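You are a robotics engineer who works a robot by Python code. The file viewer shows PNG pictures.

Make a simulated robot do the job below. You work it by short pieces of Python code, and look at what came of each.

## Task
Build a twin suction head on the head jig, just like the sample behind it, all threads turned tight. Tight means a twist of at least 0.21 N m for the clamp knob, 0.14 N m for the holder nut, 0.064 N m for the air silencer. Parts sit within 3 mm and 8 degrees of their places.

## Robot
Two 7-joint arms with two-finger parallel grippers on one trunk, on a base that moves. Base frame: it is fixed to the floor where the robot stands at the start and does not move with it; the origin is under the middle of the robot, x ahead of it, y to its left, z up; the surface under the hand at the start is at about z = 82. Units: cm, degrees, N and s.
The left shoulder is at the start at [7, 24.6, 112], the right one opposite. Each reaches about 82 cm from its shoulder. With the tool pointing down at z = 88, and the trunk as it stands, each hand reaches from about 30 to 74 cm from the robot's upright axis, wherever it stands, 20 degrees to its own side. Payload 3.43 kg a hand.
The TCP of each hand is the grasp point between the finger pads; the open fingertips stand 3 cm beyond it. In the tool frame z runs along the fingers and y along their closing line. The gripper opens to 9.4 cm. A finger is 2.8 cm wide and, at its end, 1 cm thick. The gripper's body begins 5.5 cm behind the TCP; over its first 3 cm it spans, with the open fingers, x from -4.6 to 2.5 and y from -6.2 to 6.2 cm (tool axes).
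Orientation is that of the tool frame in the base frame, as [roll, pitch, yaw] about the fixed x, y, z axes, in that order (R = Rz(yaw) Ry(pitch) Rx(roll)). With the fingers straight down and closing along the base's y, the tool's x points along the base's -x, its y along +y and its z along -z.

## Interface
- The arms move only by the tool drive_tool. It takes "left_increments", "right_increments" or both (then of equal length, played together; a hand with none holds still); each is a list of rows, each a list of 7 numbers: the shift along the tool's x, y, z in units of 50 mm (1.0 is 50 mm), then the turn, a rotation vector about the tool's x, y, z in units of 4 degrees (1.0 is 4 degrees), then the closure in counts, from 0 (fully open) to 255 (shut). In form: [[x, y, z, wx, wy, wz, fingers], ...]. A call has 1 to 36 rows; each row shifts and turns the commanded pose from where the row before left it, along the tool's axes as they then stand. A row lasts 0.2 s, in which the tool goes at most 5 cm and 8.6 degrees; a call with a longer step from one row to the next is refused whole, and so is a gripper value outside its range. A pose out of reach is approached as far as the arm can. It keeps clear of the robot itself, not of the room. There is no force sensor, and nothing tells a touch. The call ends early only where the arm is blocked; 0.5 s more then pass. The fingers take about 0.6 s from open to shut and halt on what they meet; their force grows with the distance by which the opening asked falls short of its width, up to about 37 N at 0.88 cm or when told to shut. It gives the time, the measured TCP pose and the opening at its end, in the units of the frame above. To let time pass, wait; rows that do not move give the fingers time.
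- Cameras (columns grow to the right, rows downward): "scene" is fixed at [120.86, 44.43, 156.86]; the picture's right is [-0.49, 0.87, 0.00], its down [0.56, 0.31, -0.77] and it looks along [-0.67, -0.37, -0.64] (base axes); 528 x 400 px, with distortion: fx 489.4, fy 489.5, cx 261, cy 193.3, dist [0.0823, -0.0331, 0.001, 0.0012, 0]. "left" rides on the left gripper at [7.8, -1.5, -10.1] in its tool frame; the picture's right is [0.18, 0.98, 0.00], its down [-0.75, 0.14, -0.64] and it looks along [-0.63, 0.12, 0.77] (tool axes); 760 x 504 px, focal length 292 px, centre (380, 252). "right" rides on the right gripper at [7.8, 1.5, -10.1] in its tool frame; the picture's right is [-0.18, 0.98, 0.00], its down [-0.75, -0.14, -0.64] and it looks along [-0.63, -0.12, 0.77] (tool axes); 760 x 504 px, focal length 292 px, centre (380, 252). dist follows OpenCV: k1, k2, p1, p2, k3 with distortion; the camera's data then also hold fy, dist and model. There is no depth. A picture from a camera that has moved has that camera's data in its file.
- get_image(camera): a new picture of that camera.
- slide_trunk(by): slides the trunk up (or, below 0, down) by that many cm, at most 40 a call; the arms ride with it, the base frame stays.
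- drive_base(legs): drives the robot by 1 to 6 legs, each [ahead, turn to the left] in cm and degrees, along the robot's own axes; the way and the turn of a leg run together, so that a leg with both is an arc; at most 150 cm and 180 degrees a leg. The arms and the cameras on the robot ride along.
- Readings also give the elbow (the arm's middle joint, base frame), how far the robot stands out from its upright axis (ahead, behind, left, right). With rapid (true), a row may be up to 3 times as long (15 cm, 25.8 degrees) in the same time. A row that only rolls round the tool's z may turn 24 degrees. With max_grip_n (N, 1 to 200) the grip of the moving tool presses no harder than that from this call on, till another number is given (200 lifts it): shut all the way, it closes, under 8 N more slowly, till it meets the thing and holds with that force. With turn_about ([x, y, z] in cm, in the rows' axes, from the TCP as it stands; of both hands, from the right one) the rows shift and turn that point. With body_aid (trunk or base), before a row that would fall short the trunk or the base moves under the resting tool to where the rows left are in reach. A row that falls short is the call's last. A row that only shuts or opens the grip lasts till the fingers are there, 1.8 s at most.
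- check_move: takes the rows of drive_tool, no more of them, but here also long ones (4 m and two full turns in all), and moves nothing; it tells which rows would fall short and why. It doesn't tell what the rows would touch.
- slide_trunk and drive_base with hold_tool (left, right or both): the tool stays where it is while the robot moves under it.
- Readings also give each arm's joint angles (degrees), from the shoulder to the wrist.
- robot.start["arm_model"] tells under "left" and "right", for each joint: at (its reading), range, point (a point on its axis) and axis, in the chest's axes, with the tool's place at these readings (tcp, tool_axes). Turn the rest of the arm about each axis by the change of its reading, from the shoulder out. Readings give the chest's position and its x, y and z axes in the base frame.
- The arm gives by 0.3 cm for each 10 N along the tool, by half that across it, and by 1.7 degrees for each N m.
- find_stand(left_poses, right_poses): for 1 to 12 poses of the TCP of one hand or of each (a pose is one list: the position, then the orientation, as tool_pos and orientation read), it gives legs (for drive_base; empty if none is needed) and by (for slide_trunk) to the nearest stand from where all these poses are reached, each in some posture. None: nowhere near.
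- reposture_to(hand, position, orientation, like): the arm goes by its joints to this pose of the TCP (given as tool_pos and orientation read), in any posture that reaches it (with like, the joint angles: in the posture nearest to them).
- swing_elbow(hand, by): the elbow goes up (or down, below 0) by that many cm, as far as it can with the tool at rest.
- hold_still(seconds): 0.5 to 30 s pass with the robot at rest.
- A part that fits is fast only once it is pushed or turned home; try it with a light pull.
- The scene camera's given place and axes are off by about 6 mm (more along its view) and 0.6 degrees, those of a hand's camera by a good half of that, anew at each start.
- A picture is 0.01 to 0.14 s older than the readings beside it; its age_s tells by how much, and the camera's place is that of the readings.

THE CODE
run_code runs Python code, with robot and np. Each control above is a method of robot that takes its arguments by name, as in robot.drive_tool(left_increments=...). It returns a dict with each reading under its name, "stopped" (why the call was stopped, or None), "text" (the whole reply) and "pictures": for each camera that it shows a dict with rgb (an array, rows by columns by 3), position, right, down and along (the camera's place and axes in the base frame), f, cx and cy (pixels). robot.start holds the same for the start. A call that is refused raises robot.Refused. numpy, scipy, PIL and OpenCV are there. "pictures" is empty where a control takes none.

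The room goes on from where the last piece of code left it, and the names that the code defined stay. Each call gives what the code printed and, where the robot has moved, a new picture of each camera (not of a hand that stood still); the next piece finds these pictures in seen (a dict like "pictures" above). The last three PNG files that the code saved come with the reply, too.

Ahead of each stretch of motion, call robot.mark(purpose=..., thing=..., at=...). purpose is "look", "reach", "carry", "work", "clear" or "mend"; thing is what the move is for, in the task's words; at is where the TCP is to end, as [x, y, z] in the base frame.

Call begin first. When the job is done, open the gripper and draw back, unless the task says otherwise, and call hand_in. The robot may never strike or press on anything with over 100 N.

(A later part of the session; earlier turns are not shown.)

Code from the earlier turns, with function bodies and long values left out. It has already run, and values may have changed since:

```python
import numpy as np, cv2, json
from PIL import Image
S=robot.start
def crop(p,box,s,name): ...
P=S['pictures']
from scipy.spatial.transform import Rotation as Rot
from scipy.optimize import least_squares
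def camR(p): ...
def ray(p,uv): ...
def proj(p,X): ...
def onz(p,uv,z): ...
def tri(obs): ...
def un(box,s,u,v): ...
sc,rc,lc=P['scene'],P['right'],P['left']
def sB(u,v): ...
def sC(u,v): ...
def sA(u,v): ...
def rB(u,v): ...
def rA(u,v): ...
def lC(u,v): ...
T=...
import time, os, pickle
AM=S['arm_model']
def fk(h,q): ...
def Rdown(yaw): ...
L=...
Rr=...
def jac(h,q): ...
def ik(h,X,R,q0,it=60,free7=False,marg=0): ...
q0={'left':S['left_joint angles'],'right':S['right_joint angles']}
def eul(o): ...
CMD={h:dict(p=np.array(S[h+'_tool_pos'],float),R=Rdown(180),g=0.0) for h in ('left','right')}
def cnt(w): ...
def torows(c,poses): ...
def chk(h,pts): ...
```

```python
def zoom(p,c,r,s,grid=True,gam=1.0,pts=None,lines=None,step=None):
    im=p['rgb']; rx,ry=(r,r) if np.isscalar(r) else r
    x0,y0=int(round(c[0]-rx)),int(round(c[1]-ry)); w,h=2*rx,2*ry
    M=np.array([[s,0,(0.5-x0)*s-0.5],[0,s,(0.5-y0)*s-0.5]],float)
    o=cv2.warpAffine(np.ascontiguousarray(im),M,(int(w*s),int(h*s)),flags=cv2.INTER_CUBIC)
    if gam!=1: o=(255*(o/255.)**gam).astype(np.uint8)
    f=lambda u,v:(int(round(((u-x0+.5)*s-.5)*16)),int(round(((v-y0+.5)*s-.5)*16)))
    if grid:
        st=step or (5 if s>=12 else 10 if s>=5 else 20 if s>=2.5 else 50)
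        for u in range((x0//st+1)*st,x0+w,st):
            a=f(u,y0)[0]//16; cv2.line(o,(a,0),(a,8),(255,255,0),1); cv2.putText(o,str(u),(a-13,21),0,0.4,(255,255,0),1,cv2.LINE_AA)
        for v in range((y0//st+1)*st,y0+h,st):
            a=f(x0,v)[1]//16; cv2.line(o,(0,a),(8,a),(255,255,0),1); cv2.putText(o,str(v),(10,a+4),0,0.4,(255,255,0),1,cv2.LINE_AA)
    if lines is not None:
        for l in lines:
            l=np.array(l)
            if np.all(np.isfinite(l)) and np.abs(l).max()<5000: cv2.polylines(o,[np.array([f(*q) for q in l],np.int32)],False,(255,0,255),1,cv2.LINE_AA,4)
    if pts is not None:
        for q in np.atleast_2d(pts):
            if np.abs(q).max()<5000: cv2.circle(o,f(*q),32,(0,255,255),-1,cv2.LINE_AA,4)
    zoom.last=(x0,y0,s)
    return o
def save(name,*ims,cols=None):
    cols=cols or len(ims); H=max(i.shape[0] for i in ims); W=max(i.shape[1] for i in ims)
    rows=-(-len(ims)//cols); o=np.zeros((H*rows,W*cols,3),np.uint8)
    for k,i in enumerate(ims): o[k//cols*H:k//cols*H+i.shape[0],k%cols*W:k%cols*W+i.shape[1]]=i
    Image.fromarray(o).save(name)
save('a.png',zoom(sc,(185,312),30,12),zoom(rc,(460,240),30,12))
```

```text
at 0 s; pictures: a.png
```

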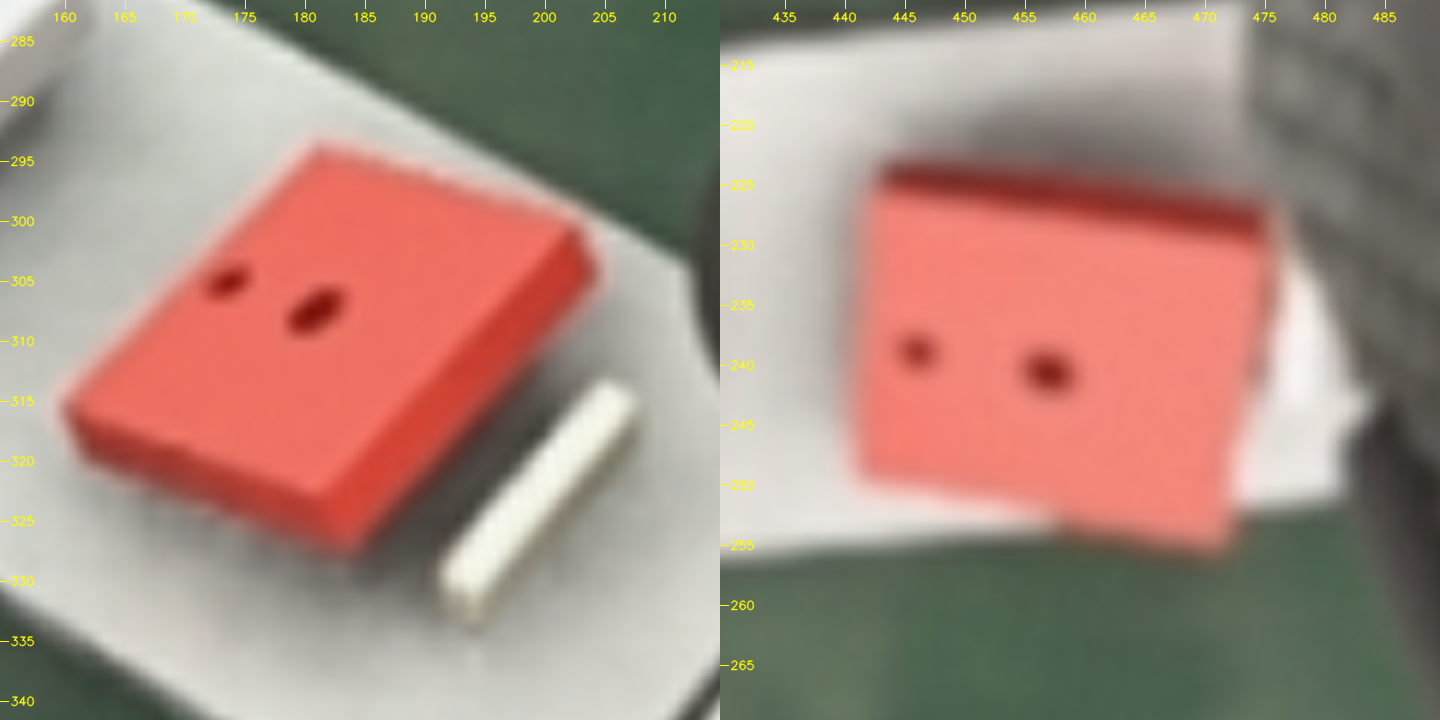

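```python
T.update({'r1':[(sc,(181,293.3)),(rc,(441.8,226))],'r2':[(sc,(202.5,300)),(rc,(476,230))],'r3':[(sc,(181.3,322.7)),(rc,(471.7,256.3))],'r4':[(sc,(159.3,315.7)),(rc,(440.8,249.3))],
'redhole':[(sc,(180.9,307.4)),(rc,(457,240.6))],'redhole2':[(sc,(173.5,305)),(rc,(446.1,238.9))]})
def ra(u,v): return un((240,20),4,u,v)
def lb(u,v): return un((0,80),5,u,v)
T.update({'stud':[(sc,sB(974,306)),(rc,ra(832,348)),(lc,lb(196,444))],'dowel':[(sc,sB(942,323)),(rc,ra(751,339)),(lc,lb(180,384))],
'j1':[(sc,sB(1088,417)),(rc,ra(941,126)),(lc,lb(635,214))],'j2':[(sc,sB(1011,503)),(rc,ra(923,382)),(lc,lb(713,482))],'j3':[(sc,sB(863,433)),(rc,ra(655,417))],'j4':[(rc,ra(637,172)),(lc,lb(206,115))],
'hC':[(sc,sB(379,550)),(rc,ra(412,938)),(lc,lb(105,920))],'hD':[(sc,sB(350,534)),(rc,ra(370,943)),(lc,lb(39,910))],
'hSL':[(sc,sB(493,578)),(rc,ra(531,899)),(lc,lb(281,917))],'hSR':[(sc,sB(319,483)),(rc,ra(280,924))],
'hOL':[(sc,sB(414,605)),(rc,ra(502,955)),(lc,lb(260,972))],'hOR':[(sc,sB(295,538)),(rc,ra(337,971))],
'hGL':[(sc,sB(475,640)),(rc,ra(585,946)),(lc,lb(387,992))],'hGR':[(sc,sB(238,505)),(rc,ra(258,977))],
'postL':[(sc,sB(544,553)),(rc,ra(678,1013))],'postLb':[(sc,sB(565,654)),(rc,ra(666,913)),(lc,lb(494,981))],
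'barc1':[(sc,sB(650,640)),(rc,ra(719,855)),(lc,lb(551,931))],'barc2':[(sc,sB(562,720)),(rc,ra(724,957)),(lc,lb(597,1048))],
'trayL c4':[(sc,sC(42,436)),(rc,(564.5,156))],'cup1':[(sc,sC(337,383)),(lc,lC(322,744))]})
def adj(p,d):
    q=dict(p); R=Rot.from_rotvec(d[3:]).as_matrix()@camR(p)
    q['position']=np.array(p['position'])+d[:3]; q['right'],q['down'],q['along']=R.T; return q
names=list(T); X0=np.array([tri(T[k])[0] for k in names]); cams=[sc,rc,lc]
ci=lambda p:[i for i in range(3) if cams[i] is p][0]
def res(x):
    cs=[adj(cams[i],x[6*i:6*i+6]) for i in range(3)]; X=x[18:].reshape(-1,3); r=[]
    for k,n in enumerate(names):
        for p,uv in T[n]: r+=list((proj(cs[ci(p)],X[k])-uv)/0.35)
    for i,(a,b) in enumerate([(0.5,0.5),(0.22,0.25),(0.22,0.25)]): r+=list(x[6*i:6*i+3]/a)+list(np.degrees(x[6*i+3:6*i+6])/b)
    return np.array(r)
o=least_squares(res,np.r_[np.zeros(18),X0.ravel()],loss='soft_l1')
print(o.x[:18].reshape(3,6)*[1,1,1,57.3,57.3,57.3], np.sqrt(np.mean(o.fun**2)))
W0=dict(zip(names,o.x[18:].reshape(-1,3)))
for k in names: print(k,W0[k])
sc0,rc0,lc0=[adj(cams[i],o.x[6*i:6*i+6]) for i in range(3)]
```

```text
[[ 0.017 -0.09   0.019  0.56  -0.018 -0.068]
 [-0.294 -0.036  0.023  0.054 -0.053  0.182]
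 [ 0.279  0.054 -0.027 -0.174  0.091  0.079]] 0.44882375855138446
trayR c1 [ 44.247 -14.85   82.832]
trayR c2 [ 66.078 -16.21   82.507]
trayR c3 [ 64.27  -45.834  82.734]
trayR c4 [ 42.558 -44.416  82.983]
trayL c1 [46.604 25.048 82.842]
trayL c2 [48.335 54.782 82.85 ]
trayL c3 [70.159 53.505 82.806]
or1 [ 48.872 -19.161  86.198]
or2 [ 48.553 -25.057  86.37 ]
gr1 [ 58.878 -19.716  87.493]
gr2 [ 58.462 -25.628  87.525]
wh1 [ 51.185 -31.168  86.679]
wh2 [ 57.772 -36.6    86.534]
washer [ 52.994 -35.623  83.212]
knob [ 57.568 -41.44   84.821]
stud [55.339  4.404 91.616]
dowel [55.22   2.393 89.463]
nut1 [51.028 43.202 83.87 ]
nut2 [51.887 48.88  83.958]
blue1 [57.074 42.295 84.771]
blue2 [57.439 49.225 84.829]
bush2 [57.247 32.992 83.967]
spr1 [50.401 32.148 85.581]
spr2 [52.869 37.767 85.623]
cup1 [63.871 32.917 86.546]
cup2 [64.614 44.908 86.492]
sknob [83.929 31.736 92.46 ]
postL [79.77  -3.012 92.363]
redhole [80.383  6.343 85.075]
r1 [77.276  3.918 84.09 ]
r2 [77.796  9.387 86.132]
r3 [83.608  8.819 86.29 ]
r4 [82.975  3.437 83.855]
redhole2 [80.194  4.492 84.353]
j1 [51.848  9.442 83.185]
j2 [59.444  8.975 83.164]
j3 [58.837 -0.557 83.14 ]
j4 [51.282 -0.118 83.216]
hC [ 79.157 -14.968  85.646]
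hD [ 79.068 -16.943  85.64 ]
hSL [77.909 -8.99  85.626]
hSR [ 77.197 -20.793  85.595]
hOL [ 80.969 -11.054  85.645]
hOR [ 80.497 -19.07   85.614]
hGL [81.211 -7.095 85.64 ]
hGR [ 80.221 -23.024  85.601]
postLb [79.858 -3.031 85.662]
barc1 [77.148 -0.312 85.423]
barc2 [82.896 -0.659 85.764]
trayL c4 [68.447 23.726 82.697]
at 0 s; pictures: none, as the robot has not moved
```

```python
LOG=[]; PICS=[]; LAST=dict(S)
def keep(r):
    for k,v in r.items():
        if k not in('pictures','text'): LAST[k]=v
    LOG.append({k:v for k,v in r.items() if k!='pictures'}); return r
def addpic(cam,p,tag=''):
    p=dict(p); p['cam']=cam; p['tag']=tag; p['id']=len(PICS)
    if cam!='scene':
        p['tcp']=np.array(LAST[cam+'_tool_pos']); p['Rt']=eul(LAST[cam+'_orientation']); p['q']=np.array(LAST[cam+'_joint angles']); p['w']=LAST[cam+'_gripper_width']
        p['cp']=CMD[cam]['p'].copy(); p['cR']=CMD[cam]['R'].copy(); p['base']=LAST['robot x, y, heading']; p['chest']=LAST['chest position']
    PICS.append(p); return p
for k in ('scene','right','left'): addpic(k,P[k],'start')
def snap(cam,tag=''):
    r=robot.get_image(camera=cam); keep(r); return addpic(cam,r['pictures'][cam],tag)
robot.mark(purpose='reach',thing='bar and red plate of the suction head',at=[70.4,-3,117])
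r=keep(robot.drive_base(legs=[[17,0]]))
print(r['text']); print(r['pictures'].keys())
r2=robot.get_image(camera='left'); print(r2['text']); print(r2.keys())
```

```text
time_s: 2.2
left_tool_pos: [59.07, 40.66, 112.62]
left_orientation: [180.0, 0.1, 179.8]
left_gripper_width: 9.41
left_joint angles: [169.6, -5.4, -30.8, 103.7, 34.6, -83.5, -9.3]
left_elbow: [32.02, 23.2, 139.82]
right_tool_pos: [70.18, -3.12, 117.26]
right_orientation: [179.9, 0.2, 179.6]
right_gripper_width: 9.38
right_joint angles: [132.9, 7.4, 63.6, 62.2, 96.3, 117.4, -172.5]
right_elbow: [45.89, -25.67, 130.74]
trunk travel left (down, up): [-70.0, 14.0]
robot x, y, heading: [17.03, -0.21, -0.6]
stands out: [58.6, 27.2, 47.0, 33.6]
chest position: [16.8, -0.04, 111.93]
chest axes: [[1.0, -0.0034, 0.0011], [0.0034, 1.0, -0.0001], [-0.0011, 0.0001, 1.0]]
dict_keys([])
taken
dict_keys(['stopped', 'text', 'taken', 'pictures'])
at 2 s; pictures: scene, right, left
```

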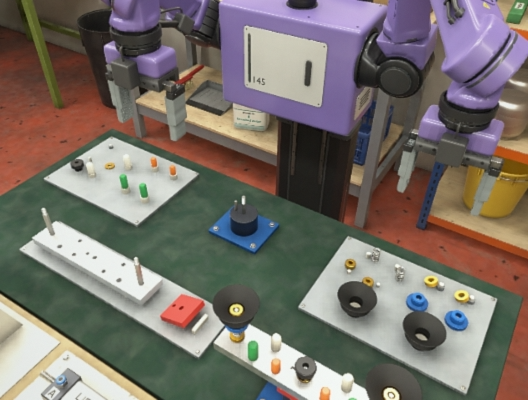

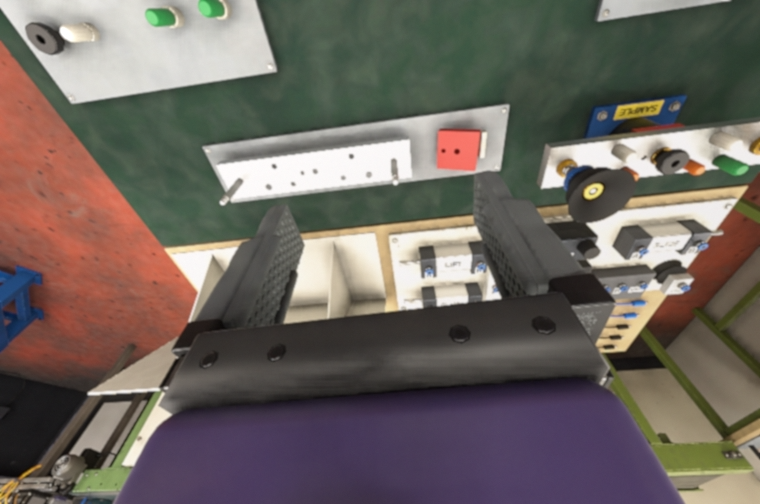

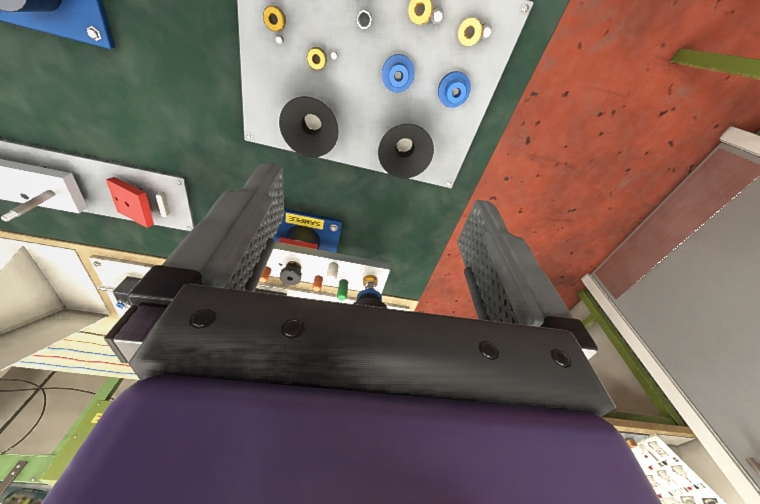

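```python
r1=addpic('right',seen['right'],'b17'); l1=addpic('left',seen['left'],'b17')
for p in PICS:
    if p['cam']!='scene':
        print(p['cam'],p['position'],p['Rt'].T@(p['position']-p['tcp']),np.degrees(Rot.from_matrix(p['Rt'].T@camR(p)).as_rotvec()),p['age_s'])
print(r2['pictures']['left']['position'], np.abs(r2['pictures']['left']['rgb'].astype(int)-l1['rgb']).mean())
save('a.png',zoom(r1,(650,160),(110,70),6))
save('b.png',zoom(l1,(325,255),(80,55),8))
save('c.png',zoom(l1,(380,90),(140,90),5))
```

```text
right [ 45.72  -1.63 127.36] [  7.647   1.361 -10.321] [-29.013 -34.853  96.077] 0.044
left [ 34.42  39.45 122.62] [  7.752  -1.434 -10.058] [-33.408 -27.653  76.094] 0.04
right [ 62.54  -1.67 127.32] [  7.615   1.414 -10.084] [-28.838 -34.788  96.09 ] 0.038
left [ 51.3   39.1  122.67] [  7.747  -1.587 -10.064] [-33.207 -27.515  75.94 ] 0.034
[ 51.3   39.1  122.67] 7.4510851782233365
at 2 s; pictures: a.png, b.png, c.png
```

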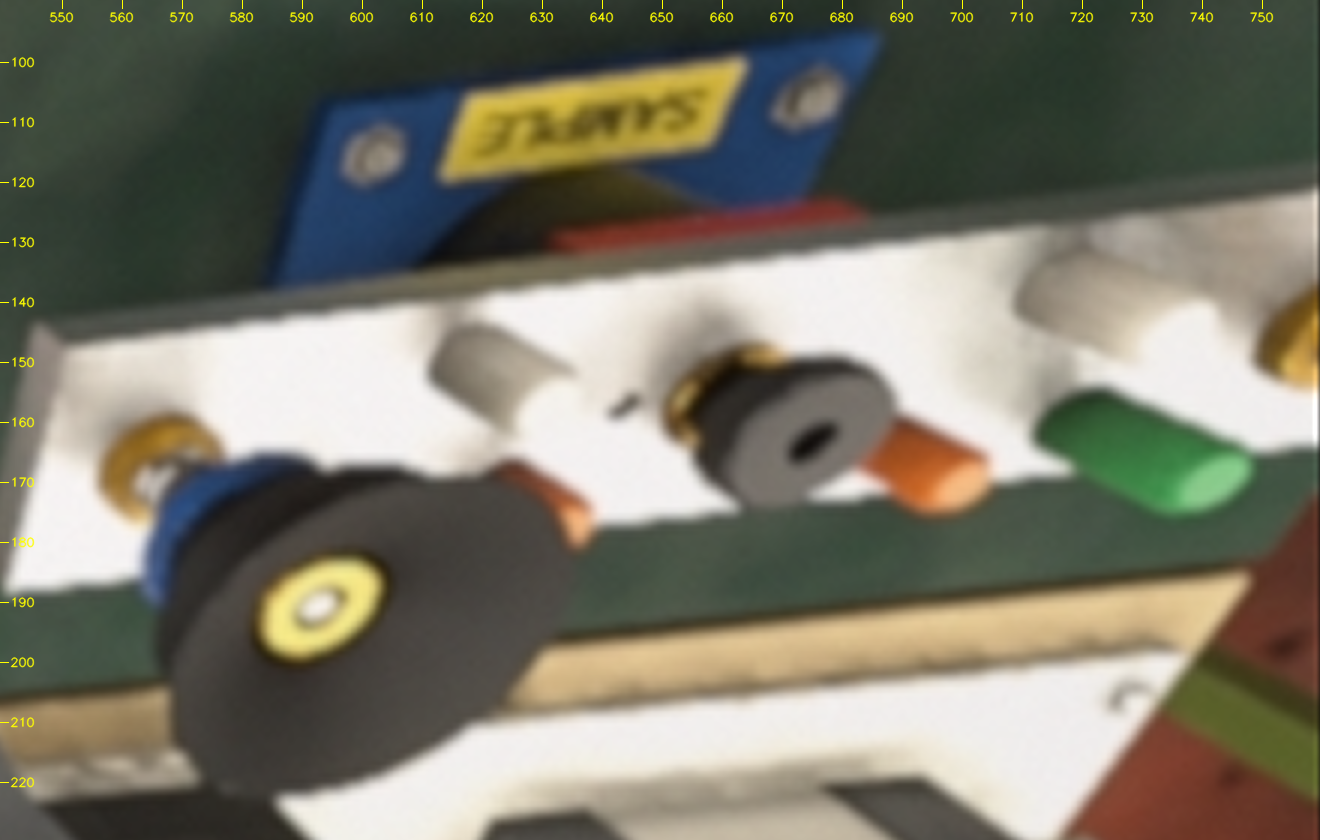

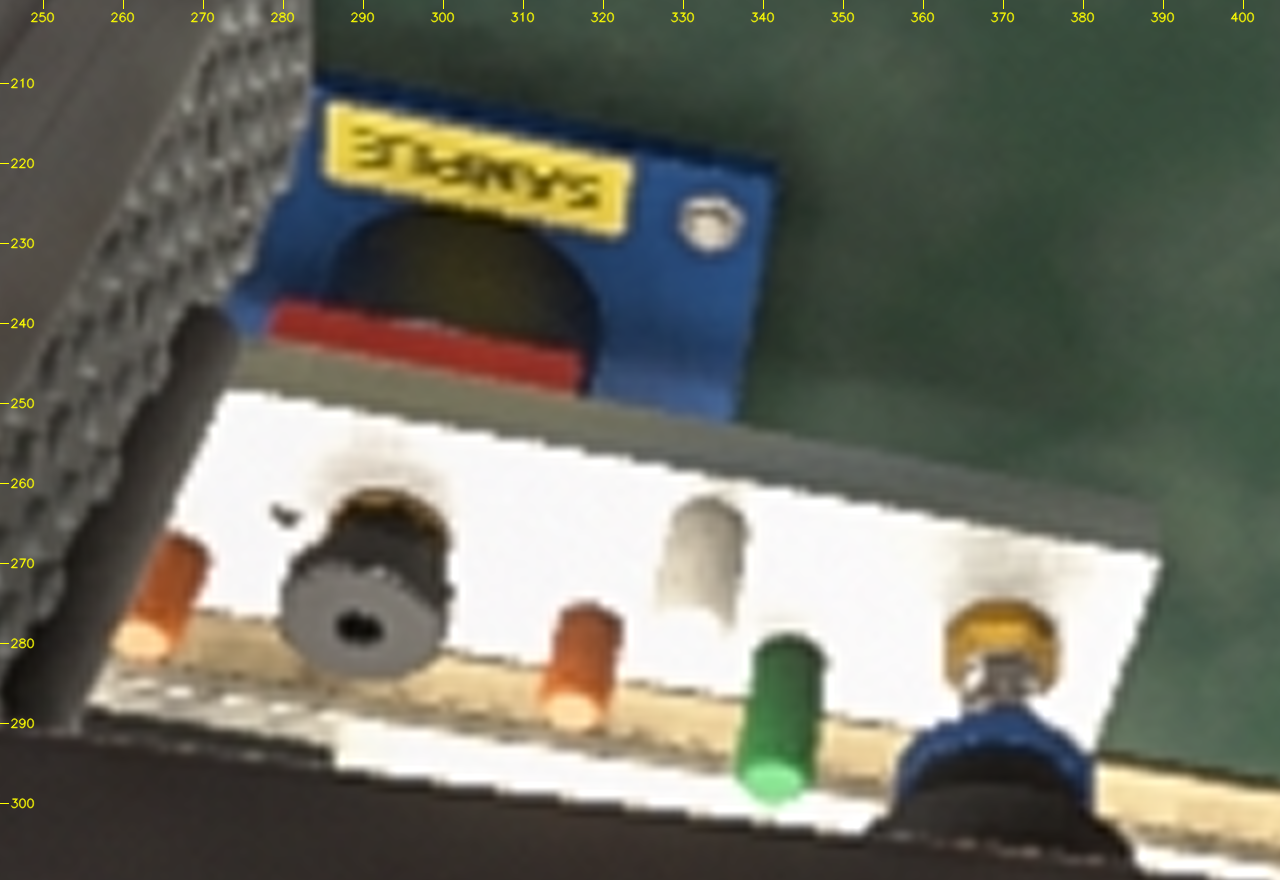

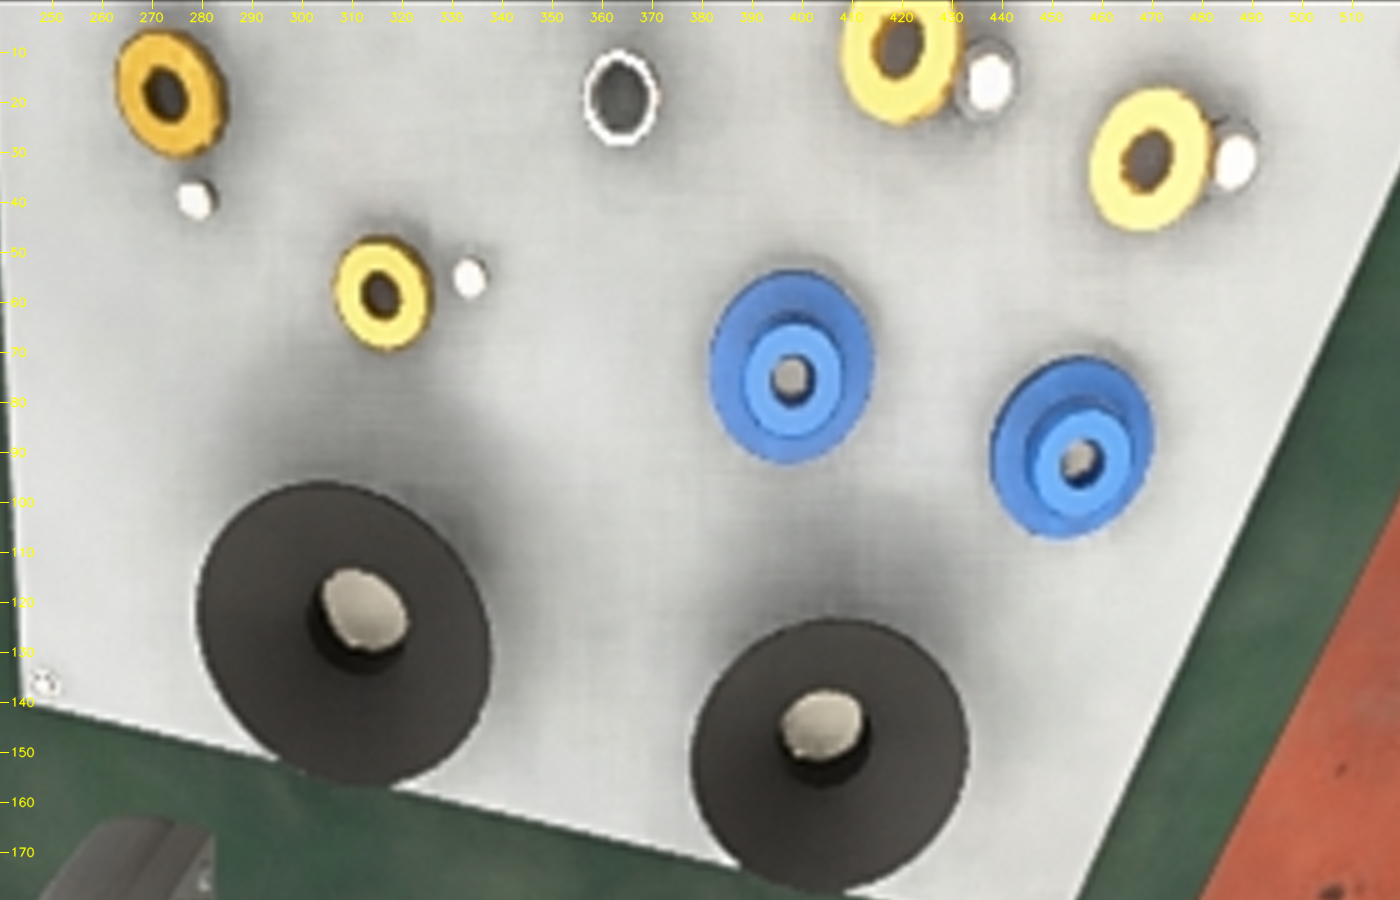

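```python
def swivels(h,X,R,q,n=14,step=8):
    out=[]
    q,e,pt=ik(h,X,R,q,it=200,free7=True)
    for sgn in (1,-1):
        qq=q.copy(); prev=None; l=[]
        for k in range(n):
            J=jac(h,qq)[2]; nv=np.linalg.svd(J)[2][-1]
            if prev is None: nv=nv*sgn*np.sign(nv[2])
            elif nv@prev<0: nv=-nv
            prev=nv
            q2,e,pt=ik(h,X,R,qq+nv*step*2,free7=True)
            if e>0.1 or np.abs(q2-qq).max()<1: break
            qq=q2; l.append((np.round(qq),np.round(pt[3])))
        out+= l[::-1] if sgn==1 else l
    return out
for nm,X in (('jig',[47.3,4.4,-20]),('postR',[46.6,-7.6,-14]),('seat',[43,43,-26])):
    print(nm)
    for a,b in swivels('left',np.array(X),Rdown(176.5),LAST['left_joint angles'],n=9): print(a,b)
```

```text
jig
[107.  24.  70.  99. -50. -89.  93.] [34. 34.  7.]
[114.  21.  61.  99. -46. -81.  88.] [33. 33. 10.]
[121.  17.  53.  99. -41. -74.  82.] [32. 31. 13.]
[127.  12.  46.  99. -34. -67.  75.] [31. 29. 16.]
[133.   6.  40.  99. -26. -61.  68.] [30. 26. 18.]
[137.   1.  34.  99. -17. -56.  60.] [29. 23. 20.]
[141.  -5.  29.  99.  -7. -53.  52.] [27. 21. 21.]
[144. -11.  25.  99.   4. -51.  43.] [26. 18. 21.]
[146. -17.  21.  99.  16. -51.  35.] [25. 15. 21.]
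postR
[  90.    5.   98.   81.  -50. -121.  115.] [36. 24.  0.]
[  97.    5.   90.   81.  -46. -112.  109.] [36. 24.  4.]
[ 105.    4.   82.   81.  -42. -103.  104.] [35. 24.  7.]
[112.   3.  73.  81. -37. -95.  98.] [34. 23. 10.]
[119.   0.  65.  81. -31. -87.  92.] [33. 22. 13.]
[125.  -3.  58.  81. -23. -81.  85.] [31. 20. 15.]
[131.  -8.  51.  81. -15. -76.  78.] [30. 19. 17.]
[137. -12.  44.  81.  -5. -72.  70.] [28. 16. 19.]
[141. -18.  38.  81.   5. -69.  63.] [26. 14. 20.]
seat
[154.  70.   4. 109. -59. -74.  39.] [14. 52.  8.]
[154.  61.  -1. 109. -54. -65.  34.] [16. 50. 11.]
[153.  52.  -6. 109. -47. -56.  28.] [17. 48. 14.]
[152.  44.  -9. 109. -40. -49.  20.] [19. 45. 17.]
[150.  37. -12. 109. -30. -43.  12.] [21. 43. 18.]
[148.  31. -15. 109. -20. -39.   3.] [22. 40. 19.]
[146.  25. -17. 109.  -9. -37.  -7.] [24. 38. 20.]
[144.  20. -20. 109.   2. -36. -16.] [25. 35. 20.]
[142.  15. -22. 109.  14. -36. -25.] [26. 33. 20.]
[138.   5. -28. 109.  38. -39. -42.] [28. 29. 19.]
[135.  -0. -31. 109.  50. -42. -49.] [29. 26. 19.]
[131.  -6. -35. 109.  62. -47. -54.] [30. 23. 17.]
[126. -12. -40. 109.  73. -53. -58.] [31. 21. 15.]
[121. -17. -46. 109.  83. -60. -60.] [32. 18. 13.]
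[115. -22. -52. 109.  93. -68. -60.] [33. 16. 10.]
[114. -23. -54. 109.  95. -69. -60.] [33. 16. 10.]
at 2 s; pictures: none, as the robot has not moved
```

```python
# state per hand: [x,y,z,yaw,tiltx,tilty,grip counts]
def Rof(s): return Rot.from_rotvec(np.radians([s[4],s[5],0])).as_matrix()@Rdown(s[3])
ST={'right':np.array([70.2,-3.13,117.17,179.65,0,0,0.]),'left':np.array([59.07,40.66,112.6,179.8,0,0,0.])}
def sync(h): CMD[h]=dict(p=ST[h][:3].copy(),R=Rof(ST[h]),g=ST[h][6])
for h in ST: sync(h)
def W(p=None,d=None,yaw=None,dyaw=0,tilt=None,w=None,v=3.6,vr=7.6,n=0): return dict(p=p,d=d,yaw=yaw,dyaw=dyaw,tilt=tilt,w=w,v=v,vr=vr,n=n)
def path(h,wps,sm=1.6,s0=None):
    s=(ST[h] if s0 is None else s0).copy(); ts=[0];ss=[s]
    for w in wps:
        e=s.copy()
        if w['p'] is not None: e[:3]=[a if a is not None else b for a,b in zip(w['p'],s[:3])]
        if w['d'] is not None: e[:3]+=w['d']
        if w['yaw'] is not None: e[3]=w['yaw']
        e[3]+=w['dyaw']
        if w['tilt'] is not None: e[4:6]=w['tilt']
        if w['w'] is not None: e[6]=cnt(w['w'])
        t=max(np.linalg.norm(e[:3]-s[:3])/w['v'],np.linalg.norm(e[3:6]-s[3:6])/w['vr'],w['n'],1e-3)
        ts.append(ts[-1]+t); ss.append(e); s=e
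    ts=np.array(ts);ss=np.array(ss); N=max(1,int(np.ceil(ts[-1]+sm-1e-6))); ts=ts*(N-sm)/ts[-1] if N>sm else ts*0+np.linspace(0,1e-3,len(ts))
    out=[]
    for k in range(1,N+1):
        tt=k-np.linspace(0,sm,21); out.append([np.interp(tt,ts,ss[:,j]).mean() for j in range(7)])
    out=np.array(out); out[-1]=ss[-1]; return out
def srows(h,st): return torows(CMD[h],[(s[:3],Rof(s),s[6]) for s in st])
def report(h):
    p=np.array(LAST[h+'_tool_pos']); dr=np.degrees(Rot.from_matrix(eul(LAST[h+'_orientation'])@CMD[h]['R'].T).as_rotvec())
    print(f"t={LAST['time_s']} {h} cmd {ST[h][:6]} err {p-CMD[h]['p']} rot {np.round(dr,2)} w {LAST[h+'_gripper_width']} q {LAST[h+'_joint angles']}", 'STOPPED '+str(LAST['stopped']) if LAST['stopped'] else '')
def play(sts,quiet=False,**kw):
    N=max(len(v) for v in sts.values()); sts={h:np.vstack([v]+[v[-1:]]*(N-len(v))) for h,v in sts.items()}
    for a in range(0,N,36):
        r=keep(robot.drive_tool(**{h+'_increments':srows(h,v[a:a+36]) for h,v in sts.items()},**kw))
        for h,v in sts.items(): ST[h]=v[a:a+36][-1].copy(); sync(h)
        if r['stopped']: print(r['text']); break
    if not quiet:
        for h in sts: report(h)
    return r
def test(sts):
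    N=max(len(v) for v in sts.values()); sts={h:np.vstack([v]+[v[-1:]]*(N-len(v))) for h,v in sts.items()}
    k=-(-N//36); idx=list(range(N-1,-1,-k))[::-1]
    return robot.check_move(**{h+'_increments':srows(h,v[idx]) for h,v in sts.items()})['text']
def go(h,*wps,sm=1.6,**kw): return play({h:path(h,wps,sm)},**kw)
pr=path('right',[W(p=[78.5,-15,100],yaw=95),W(p=[79.15,-15,93.3],yaw=86.5,v=2.5)])
print(len(pr),test({'right':pr}))
print(test({'right':path('right',[W(p=[78.5,-15,100],yaw=95),W(p=[79.15,-15,93.3],yaw=86.5,v=2.5),W(p=[79.15,-15,87.3]),W(d=[0,0,8]),W(p=[70,-26,100])])}))
ch=np.array([16.87,-0.05,112.0])
Xl=np.array([73,23,106.5])
qa=np.array(LAST['left_joint angles'])
qb,e,pt=ik('left',Xl-ch,Rdown(172),[130,22,30,85,-35,-80,55],it=200); print(qb,e,pt[3])
for t in np.linspace(0,1,7):
    x,R,pt=fk('left',qa+(qb-qa)*t); print(x+ch,R[:,2],pt[3]+ch)
n=np.array([-0.03,-0.38,0.92]); 
Rp=Rof([0,0,0,85,22.5,-2,0]); print(Rp)
q,e,pt=ik('left',np.array([80.35,5.5,87.1])-ch,Rp,qb,it=300); print(q,e,pt[3],np.linalg.norm(pt[5]-pt[1]))
```

```text
16 every row is in reach
every row is in reach
[139.152  28.712  37.443  82.277 -16.58  -93.353  48.235] 0.0007709914789200203 [25.941 36.933 18.341]
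[ 59.005  40.726 112.539] [-0.001 -0.001 -1.   ] [ 31.591  23.348 140.04 ]
[ 61.446  37.192 109.002] [-0.128  0.021 -0.992] [ 34.275  25.69  139.161]
[ 63.66   33.548 106.355] [-0.194  0.051 -0.98 ] [ 36.698  27.982 137.903]
[ 65.823  29.972 104.725] [-0.204  0.073 -0.976] [ 38.803  30.237 136.33 ]
[ 68.06   26.751 104.21 ] [-0.167  0.073 -0.983] [ 40.545  32.467 134.506]
[ 70.449  24.274 104.833] [-0.096  0.047 -0.994] [ 41.891  34.68  132.491]
[ 73.   23.  106.5] [ 0. -0. -1.] [ 42.811  36.883 130.341]
[[ 0.08   0.996  0.034]
 [ 0.92  -0.087  0.383]
 [ 0.384  0.001 -0.923]]
[  91.827  -14.645   51.333   25.382  -38.85  -106.3    -23.78 ] 0.005583722389294686 [34.448 15.044 -0.965] 62.18546376750861
at 2 s; pictures: scene
```

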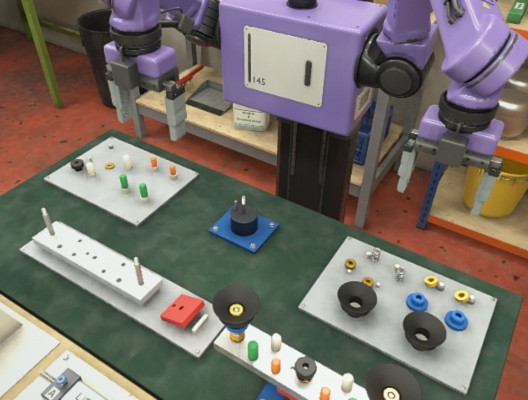

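```python
robot.mark(purpose='reach',thing='bar of the suction head',at=[79.15,-15,93.3])
play({'right':pr})
r2=snap('right','barhover'); print(r2['position'])
save('a.png',zoom(r2,(380,170),(330,170),2))
```

```text
t=5.9 right cmd [ 79.15 -15.    93.3   86.5    0.     0.  ] err [ 0.19 -0.09  0.12] rot [ 0.19 -0.11 -0.1 ] w 9.38 q [108.8, 19.4, 56.6, 64.3, 92.3, 89.2, -77.0] 
[ 81.14  -7.46 103.4 ]
at 6 s; pictures: scene, right, a.png
```

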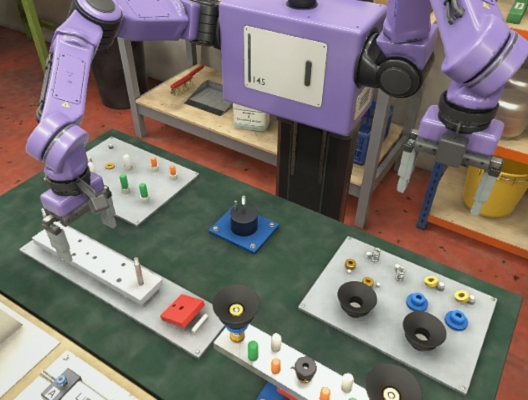

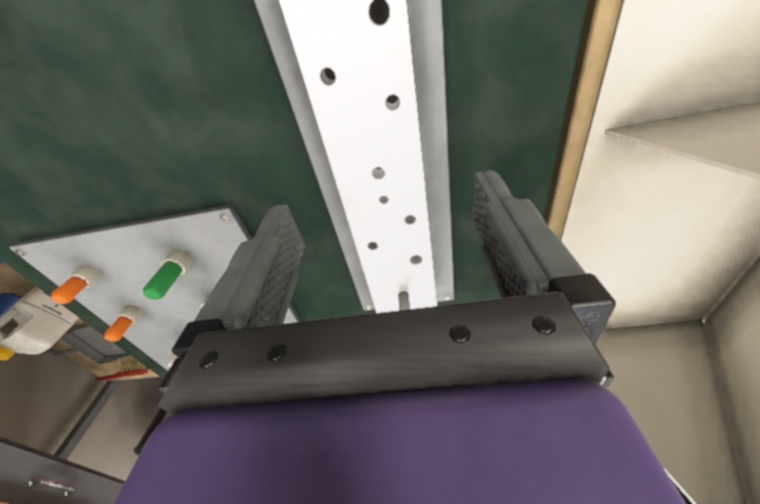

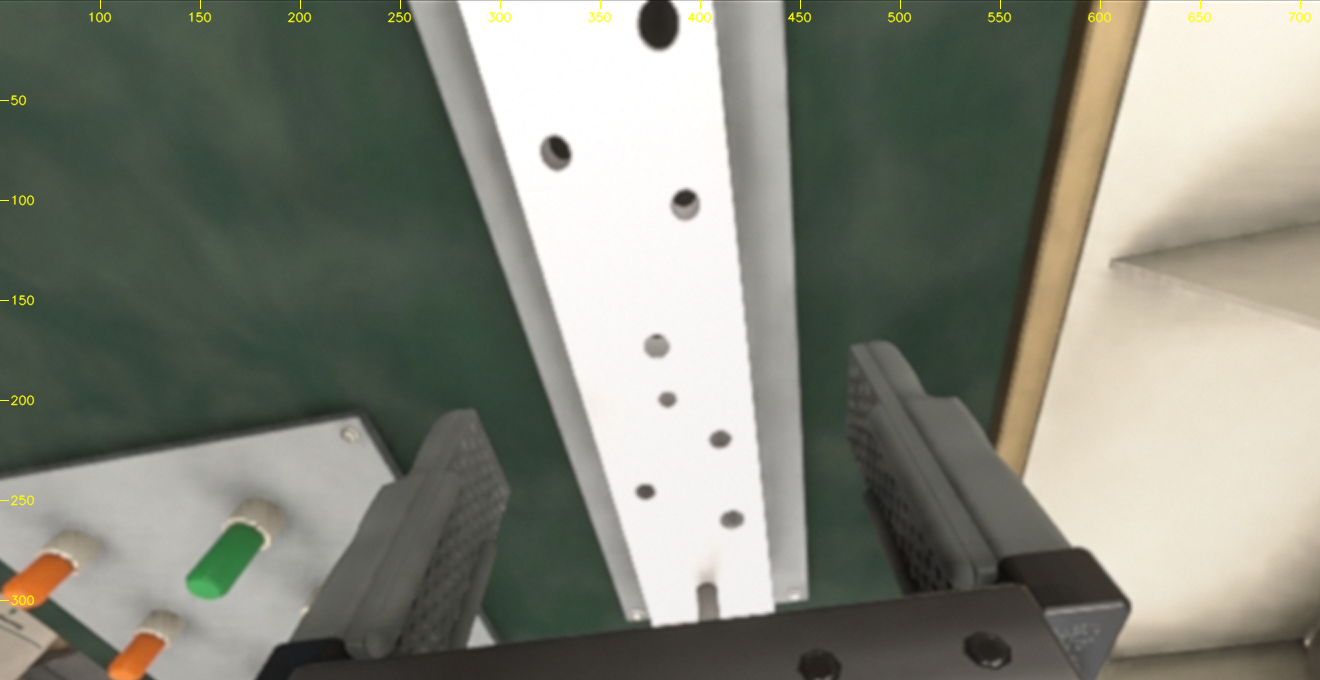

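```python
def snapavg(cam,tag='',n=4):
    ps=[robot.get_image(camera=cam)['pictures'][cam] for _ in range(n)]
    p=dict(ps[-1]); p['rgb']=np.round(np.mean([q['rgb'].astype(float) for q in ps],0)).astype(np.uint8)
    return addpic(cam,p,tag)
r2=snapavg('right','barhover'); l1=snapavg('left','b17')
for h in('right','left'):
    Rs=Rot.from_matrix([p['Rt'].T@camR(p) for p in PICS if p['cam']==h]).mean().as_matrix(); print(h,Rs.T)
NOM={}
for h,sg in(('right',1),('left',-1)):
    al=np.array([-0.63,-0.1175*sg,0.7675]); al/=np.linalg.norm(al); rt=np.array([al[1],-al[0],0]); rt/=np.linalg.norm(rt); dn=np.cross(al,rt)
    NOM[h]=(np.array([7.78,1.46*sg,-10.1]),np.array([rt,dn,al]).T); print(NOM[h][1].T)
def toolcam(p,M):
    q=dict(p); q['position']=M[0]; q['right'],q['down'],q['along']=M[1].T; return q
def fingerlines(w):
    L=[]
    for s in(1,-1):
        y=s*w/2
        L.append([[1.4,y,-2],[1.4,y,3],[-1.4,y,3],[-1.4,y,-2]]); L.append([[1.4,y,3],[1.4,y+s,3],[1.4,y+s,0]])
    return L
ims=[]
for p in(r2,l1):
    tc=toolcam(p,NOM[p['cam']]); ln=[proj(tc,l) for l in fingerlines(9.4)]
    for s in(-1,1):
        ims.append(zoom(p,proj(tc,[0,4.9*s,1.8]),55,6,lines=ln,gam=0.7))
save('a.png',*ims,cols=2)
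```

```text
right [[-0.185  0.983 -0.   ]
 [-0.754 -0.143 -0.641]
 [-0.63  -0.119  0.767]]
left [[ 0.183  0.983 -0.001]
 [-0.754  0.14  -0.642]
 [-0.631  0.118  0.766]]
[[-0.183  0.983  0.   ]
 [-0.755 -0.141 -0.641]
 [-0.63  -0.118  0.768]]
[[ 0.183  0.983  0.   ]
 [-0.755  0.141 -0.641]
 [-0.63   0.118  0.768]]
at 6 s; pictures: a.png
```

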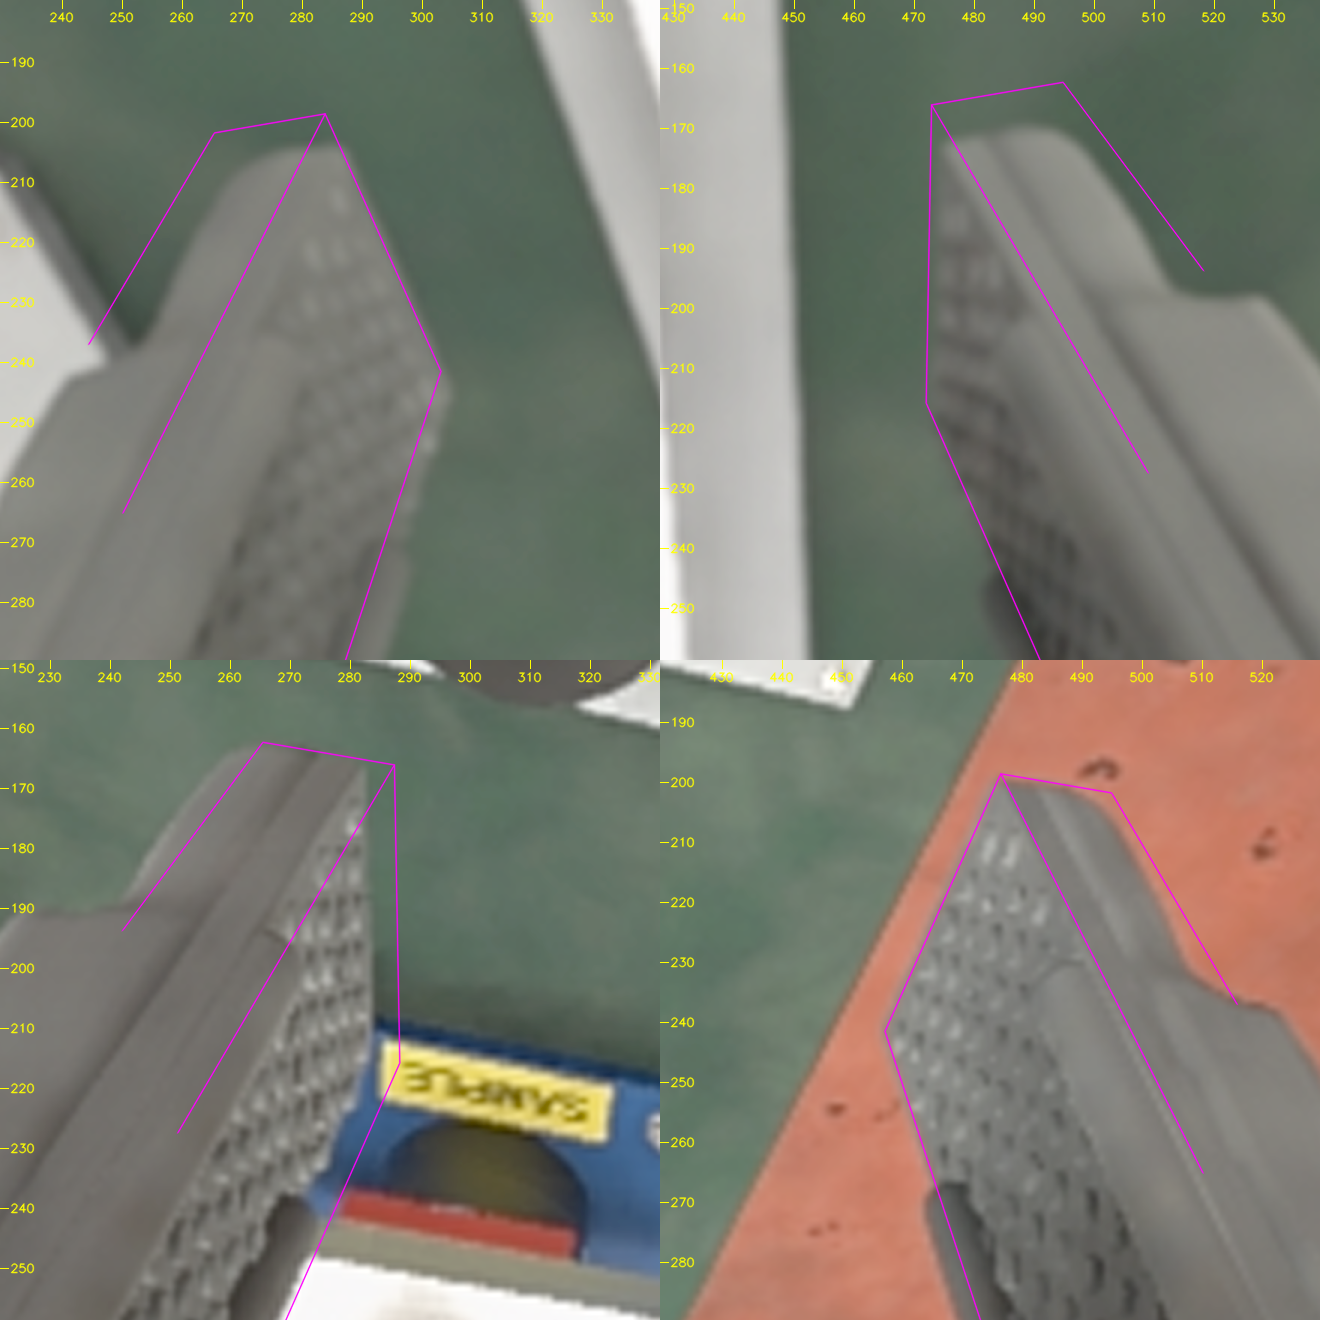

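```python
lib=r'''
import numpy as np, cv2
from scipy.ndimage import map_coordinates, gaussian_filter1d
import scipy.linalg
def rv(v):
    v=np.asarray(v,float); th=np.sqrt(v@v)
    K=np.array([[0,-v[2],v[1]],[v[2],0,-v[0]],[-v[1],v[0],0]])
    if th<1e-9: return np.eye(3)+K
    return np.eye(3)+np.sin(th)/th*K+(1-np.cos(th))/th**2*K@K
def rlog(R):
    v=np.array([R[2,1]-R[1,2],R[0,2]-R[2,0],R[1,0]-R[0,1]])/2; s=np.sqrt(v@v)
    return v if s<1e-9 else v*np.arctan2(s,(np.trace(R)-1)/2)/s
D=np.pi/180
def Rz(a): c,s=np.cos(a*D),np.sin(a*D); return np.array([[c,-s,0],[s,c,0],[0,0,1.]])
class Rec(dict):
    def __init__(s,d): s.d=d; s.k=set()
    def __getitem__(s,k): s.k.add(k); return s.d[k]
def solve(PAR,BL,PRI,free=None,it=4,verb=True,cov=False):
    blocks=[]
    for key,(f,rob) in BL.items():
        rec=Rec(PAR); f(rec); ks=[k for k in sorted(rec.k) if free is None or free(k)]
        if ks: blocks.append((key,f,rob,ks))
    keys=sorted({k for b in blocks for k in b[3]}); off={}; n=0
    for k in keys: off[k]=n; n+=len(PAR[k])
    for _ in range(it):
        H=np.eye(n)*1e-6; g=np.zeros(n); tot=0; cnt=0
        for key,f,rob,ks in blocks:
            r0=f(PAR); cols=[];J=[]
            for k in ks:
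                v=PAR[k]
                for j in range(len(v)):
                    if k in PRI and PRI[k][1][j]==0: continue
                    o=v[j]; v[j]=o+1e-4; J.append((f(PAR)-r0)/1e-4); v[j]=o; cols.append(off[k]+j)
            if not cols: continue
            J=np.array(J).T; w=1/(1+(r0/rob)**2) if rob else np.ones(len(r0))
            H[np.ix_(cols,cols)]+=J.T@(J*w[:,None]); g[cols]+=J.T@(w*r0); tot+=(w*r0*r0).sum(); cnt+=len(r0)
        for k in keys:
            if k in PRI:
                m,s=PRI[k]
                for j in range(len(m)):
                    i=off[k]+j
                    if s[j]==0: H[i,i]+=1e12
                    else: H[i,i]+=1/s[j]**2; g[i]+=(PAR[k][j]-m[j])/s[j]**2
        dx=-scipy.linalg.solve(H,g,assume_a='pos')
        for k in keys: PAR[k]+=dx[off[k]:off[k]+len(PAR[k])]
        if np.abs(dx).max()<1e-3: break
    if verb: print('solve n',n,'res',cnt,'rms',round(np.sqrt(tot/max(cnt,1)),3),'last step',round(np.abs(dx).max(),4))
    C=np.linalg.inv(H); sd=np.sqrt(np.diag(C)); solve.C=C; solve.off=off
    return {k:sd[off[k]:off[k]+len(PAR[k])] for k in keys}
def edges(img,uv,nr,rng,pol=0,minc=6,chan=None):
    s=np.arange(-rng-2,rng+2.01,0.25); tg=np.c_[-nr[:,1],nr[:,0]]; prof=0
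    for a in(-0.7,0,0.7):
        q=uv[:,None,:]+s[None,:,None]*nr[:,None,:]+a*tg[:,None,:]
        prof=prof+cv2.remap(img,q[...,0].astype(np.float32),q[...,1].astype(np.float32),cv2.INTER_CUBIC,borderMode=cv2.BORDER_REPLICATE)/3
    gr=gaussian_filter1d(prof,2.0,axis=1,order=1)*4
    if chan is not None: m=gr@np.array(chan,float); m=np.maximum(m*pol,0) if pol else np.abs(m)
    else:
        m=np.sqrt((gr**2).mean(2))
        if pol: m=m*(np.sign(gr.sum(2))==pol)
    loc=np.zeros_like(m,bool); loc[:,1:-1]=(m[:,1:-1]>=m[:,:-2])&(m[:,1:-1]>m[:,2:])
    sc=m*loc*np.exp(-0.5*(s/(rng*0.8))**2)*(np.abs(s)<=rng); i=sc.argmax(1); k=np.arange(len(uv)); ok=(sc[k,i]>0)&(m[k,i]>minc); i=np.clip(i,1,len(s)-2)
    a,b,c=m[k,i-1],m[k,i],m[k,i+1]; d=s[i]+0.25*np.clip(0.5*(a-c)/(a-2*b+c-1e-9),-1,1)
    return uv+d[:,None]*nr,ok
'''
open('lib.py','w').write(lib); exec(lib)
PAR={};PRI={};BL={};SD={}
def par(k,v,s=None):
    PAR[k]=np.array(np.atleast_1d(v),float)
    if s is not None: PRI[k]=(PAR[k].copy(),np.broadcast_to(np.array(s,float),PAR[k].shape).copy())
for h in('right','left'):
    par('m'+h,np.zeros(6),[.25,.25,.25,.3,.3,.3]); par('g'+h,np.zeros(6),[.03,.03,.03,.06,.06,.06])
par('scene',np.zeros(6),[.5,.5,.5,.5,.5,.5])
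def mount(Q,h,k='m'):
    m=Q[k+h]; return NOM[h][0]+m[:3], rv(m[3:]*D)@NOM[h][1]
def tool(Q,p):
    d=Q['p%d'%p['id']]; return p['tcp']+d[:3], rv(d[3:]*D)@p['Rt']
def campose(Q,p):
    if p['cam']=='scene':
        d=Q['scene']; return p['position']+d[:3], rv(d[3:]*D)@p['R0']
    t,R=tool(Q,p); mt,mR=mount(Q,p['cam']); return t+R@mt,R@mR
def pj(p,t,R,X):
    c=(X-t)@R; x=c[:,0]/c[:,2]; y=c[:,1]/c[:,2]
    if 'dist' in p:
        k1,k2,p1,p2,k3=p['dist']; r2=x*x+y*y; g=1+k1*r2+k2*r2*r2
        x,y=x*g+2*p1*x*y+p2*(r2+2*x*x), y*g+p1*(r2+2*y*y)+2*p2*x*y
    return np.c_[p['f']*x+p['cx']-.5,p.get('fy',p['f'])*y+p['cy']-.5]
def reg(p):
    p['R0']=camR(p); p['imf']=p['rgb'].astype(np.float32)
    if p['cam']=='scene': return p
    k='p%d'%p['id']; par(k,np.zeros(6),[.09,.09,.09,.13,.13,.13])
    def f(Q):
        t,R=tool(Q,p); mt,mR=mount(Q,p['cam'],'g')
        return np.r_[(t+R@mt-p['position'])/.09,rlog(R@mR@p['R0'].T)/D/.13]
    BL[(p['id'],'camread')]=(f,0); return p
def cal(p):
    t,R=campose(PAR,p); q=dict(p); q['position']=t; q['right'],q['down'],q['along']=R.T; q['cx']=p['cx']-.5; q['cy']=p['cy']-.5; return q
def selfmask(p):
    if 'mask' in p: return p['mask']
    m=np.zeros(p['rgb'].shape[:2],np.uint8)
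    if p['cam']!='scene':
        t,R=mount(PAR,p['cam']); w=p['w']/2
        bx=[[(-1.45,1.45),(s*w,s*(w+1.0)),(-2,3.03)] for s in(1,-1)]+[[(-1.6,1.7),(s*w,s*(w+2.1)),(-5.5,0.8)] for s in(1,-1)]+[[(-4.6,2.5),(-6.5,6.5),(-7.5,-5.2)]]
        for b in bx:
            X=np.array([[x,y,z] for x in b[0] for y in b[1] for z in b[2]]); cv2.fillConvexPoly(m,cv2.convexHull(np.round(pj(p,t,R,X)).astype(np.int32)),1)
        m=cv2.dilate(m,np.ones((5,5),np.uint8))
    m[:3]=1;m[-3:]=1;m[:,:3]=1;m[:,-3:]=1
    p['mask']=m; return m
# gripper features
def gpts(p,name,F,uv,sig):
    uv=np.array(uv,float)
    BL[(p['id'],name)]=(lambda Q:((pj(p,*mount(Q,p['cam']),F(Q))-uv)/sig).ravel(),3)
def blob(p,uv,r=6,dark=True):
    u,v=np.array(uv,float); g=p['rgb'].astype(float).mean(2)
    for _ in range(3):
        x0,y0=int(round(u)),int(round(v)); yy,xx=np.mgrid[y0-r-2:y0+r+3,x0-r-2:x0+r+3]; c=g[yy.clip(0,g.shape[0]-1),xx.clip(0,g.shape[1]-1)]; d=np.hypot(xx-u,yy-v)
        bg=np.median(c[(d>r)&(d<r+2)]); w=(bg-c if dark else c-bg)*(d<=r); w=np.clip(w/ (0.6*w.max()),0,1); w=np.where(w>0.2,w,0)
        u,v=(w*xx).sum()/w.sum(),(w*yy).sum()/w.sum()
    return np.array([u,v])
for p in PICS: reg(p)
ims=[zoom(r2,c,18,9,gam=.6) for c in[(209,359),(277,352),(460,333),(543,325)]]+[zoom(l1,c,18,9,gam=.6) for c in[(203,318),(293,328),(488,350),(561,358)]]
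ims+=[zoom(r2,c,12,13,gam=.8) for c in[(286,204),(305,245),(474,172),(473,220)]]+[zoom(l1,c,12,13,gam=.8) for c in[(282,165),(283,217),(476,200),(457,241)]]
save('a.png',*ims,cols=4)
```

```text
at 6 s; pictures: a.png
```

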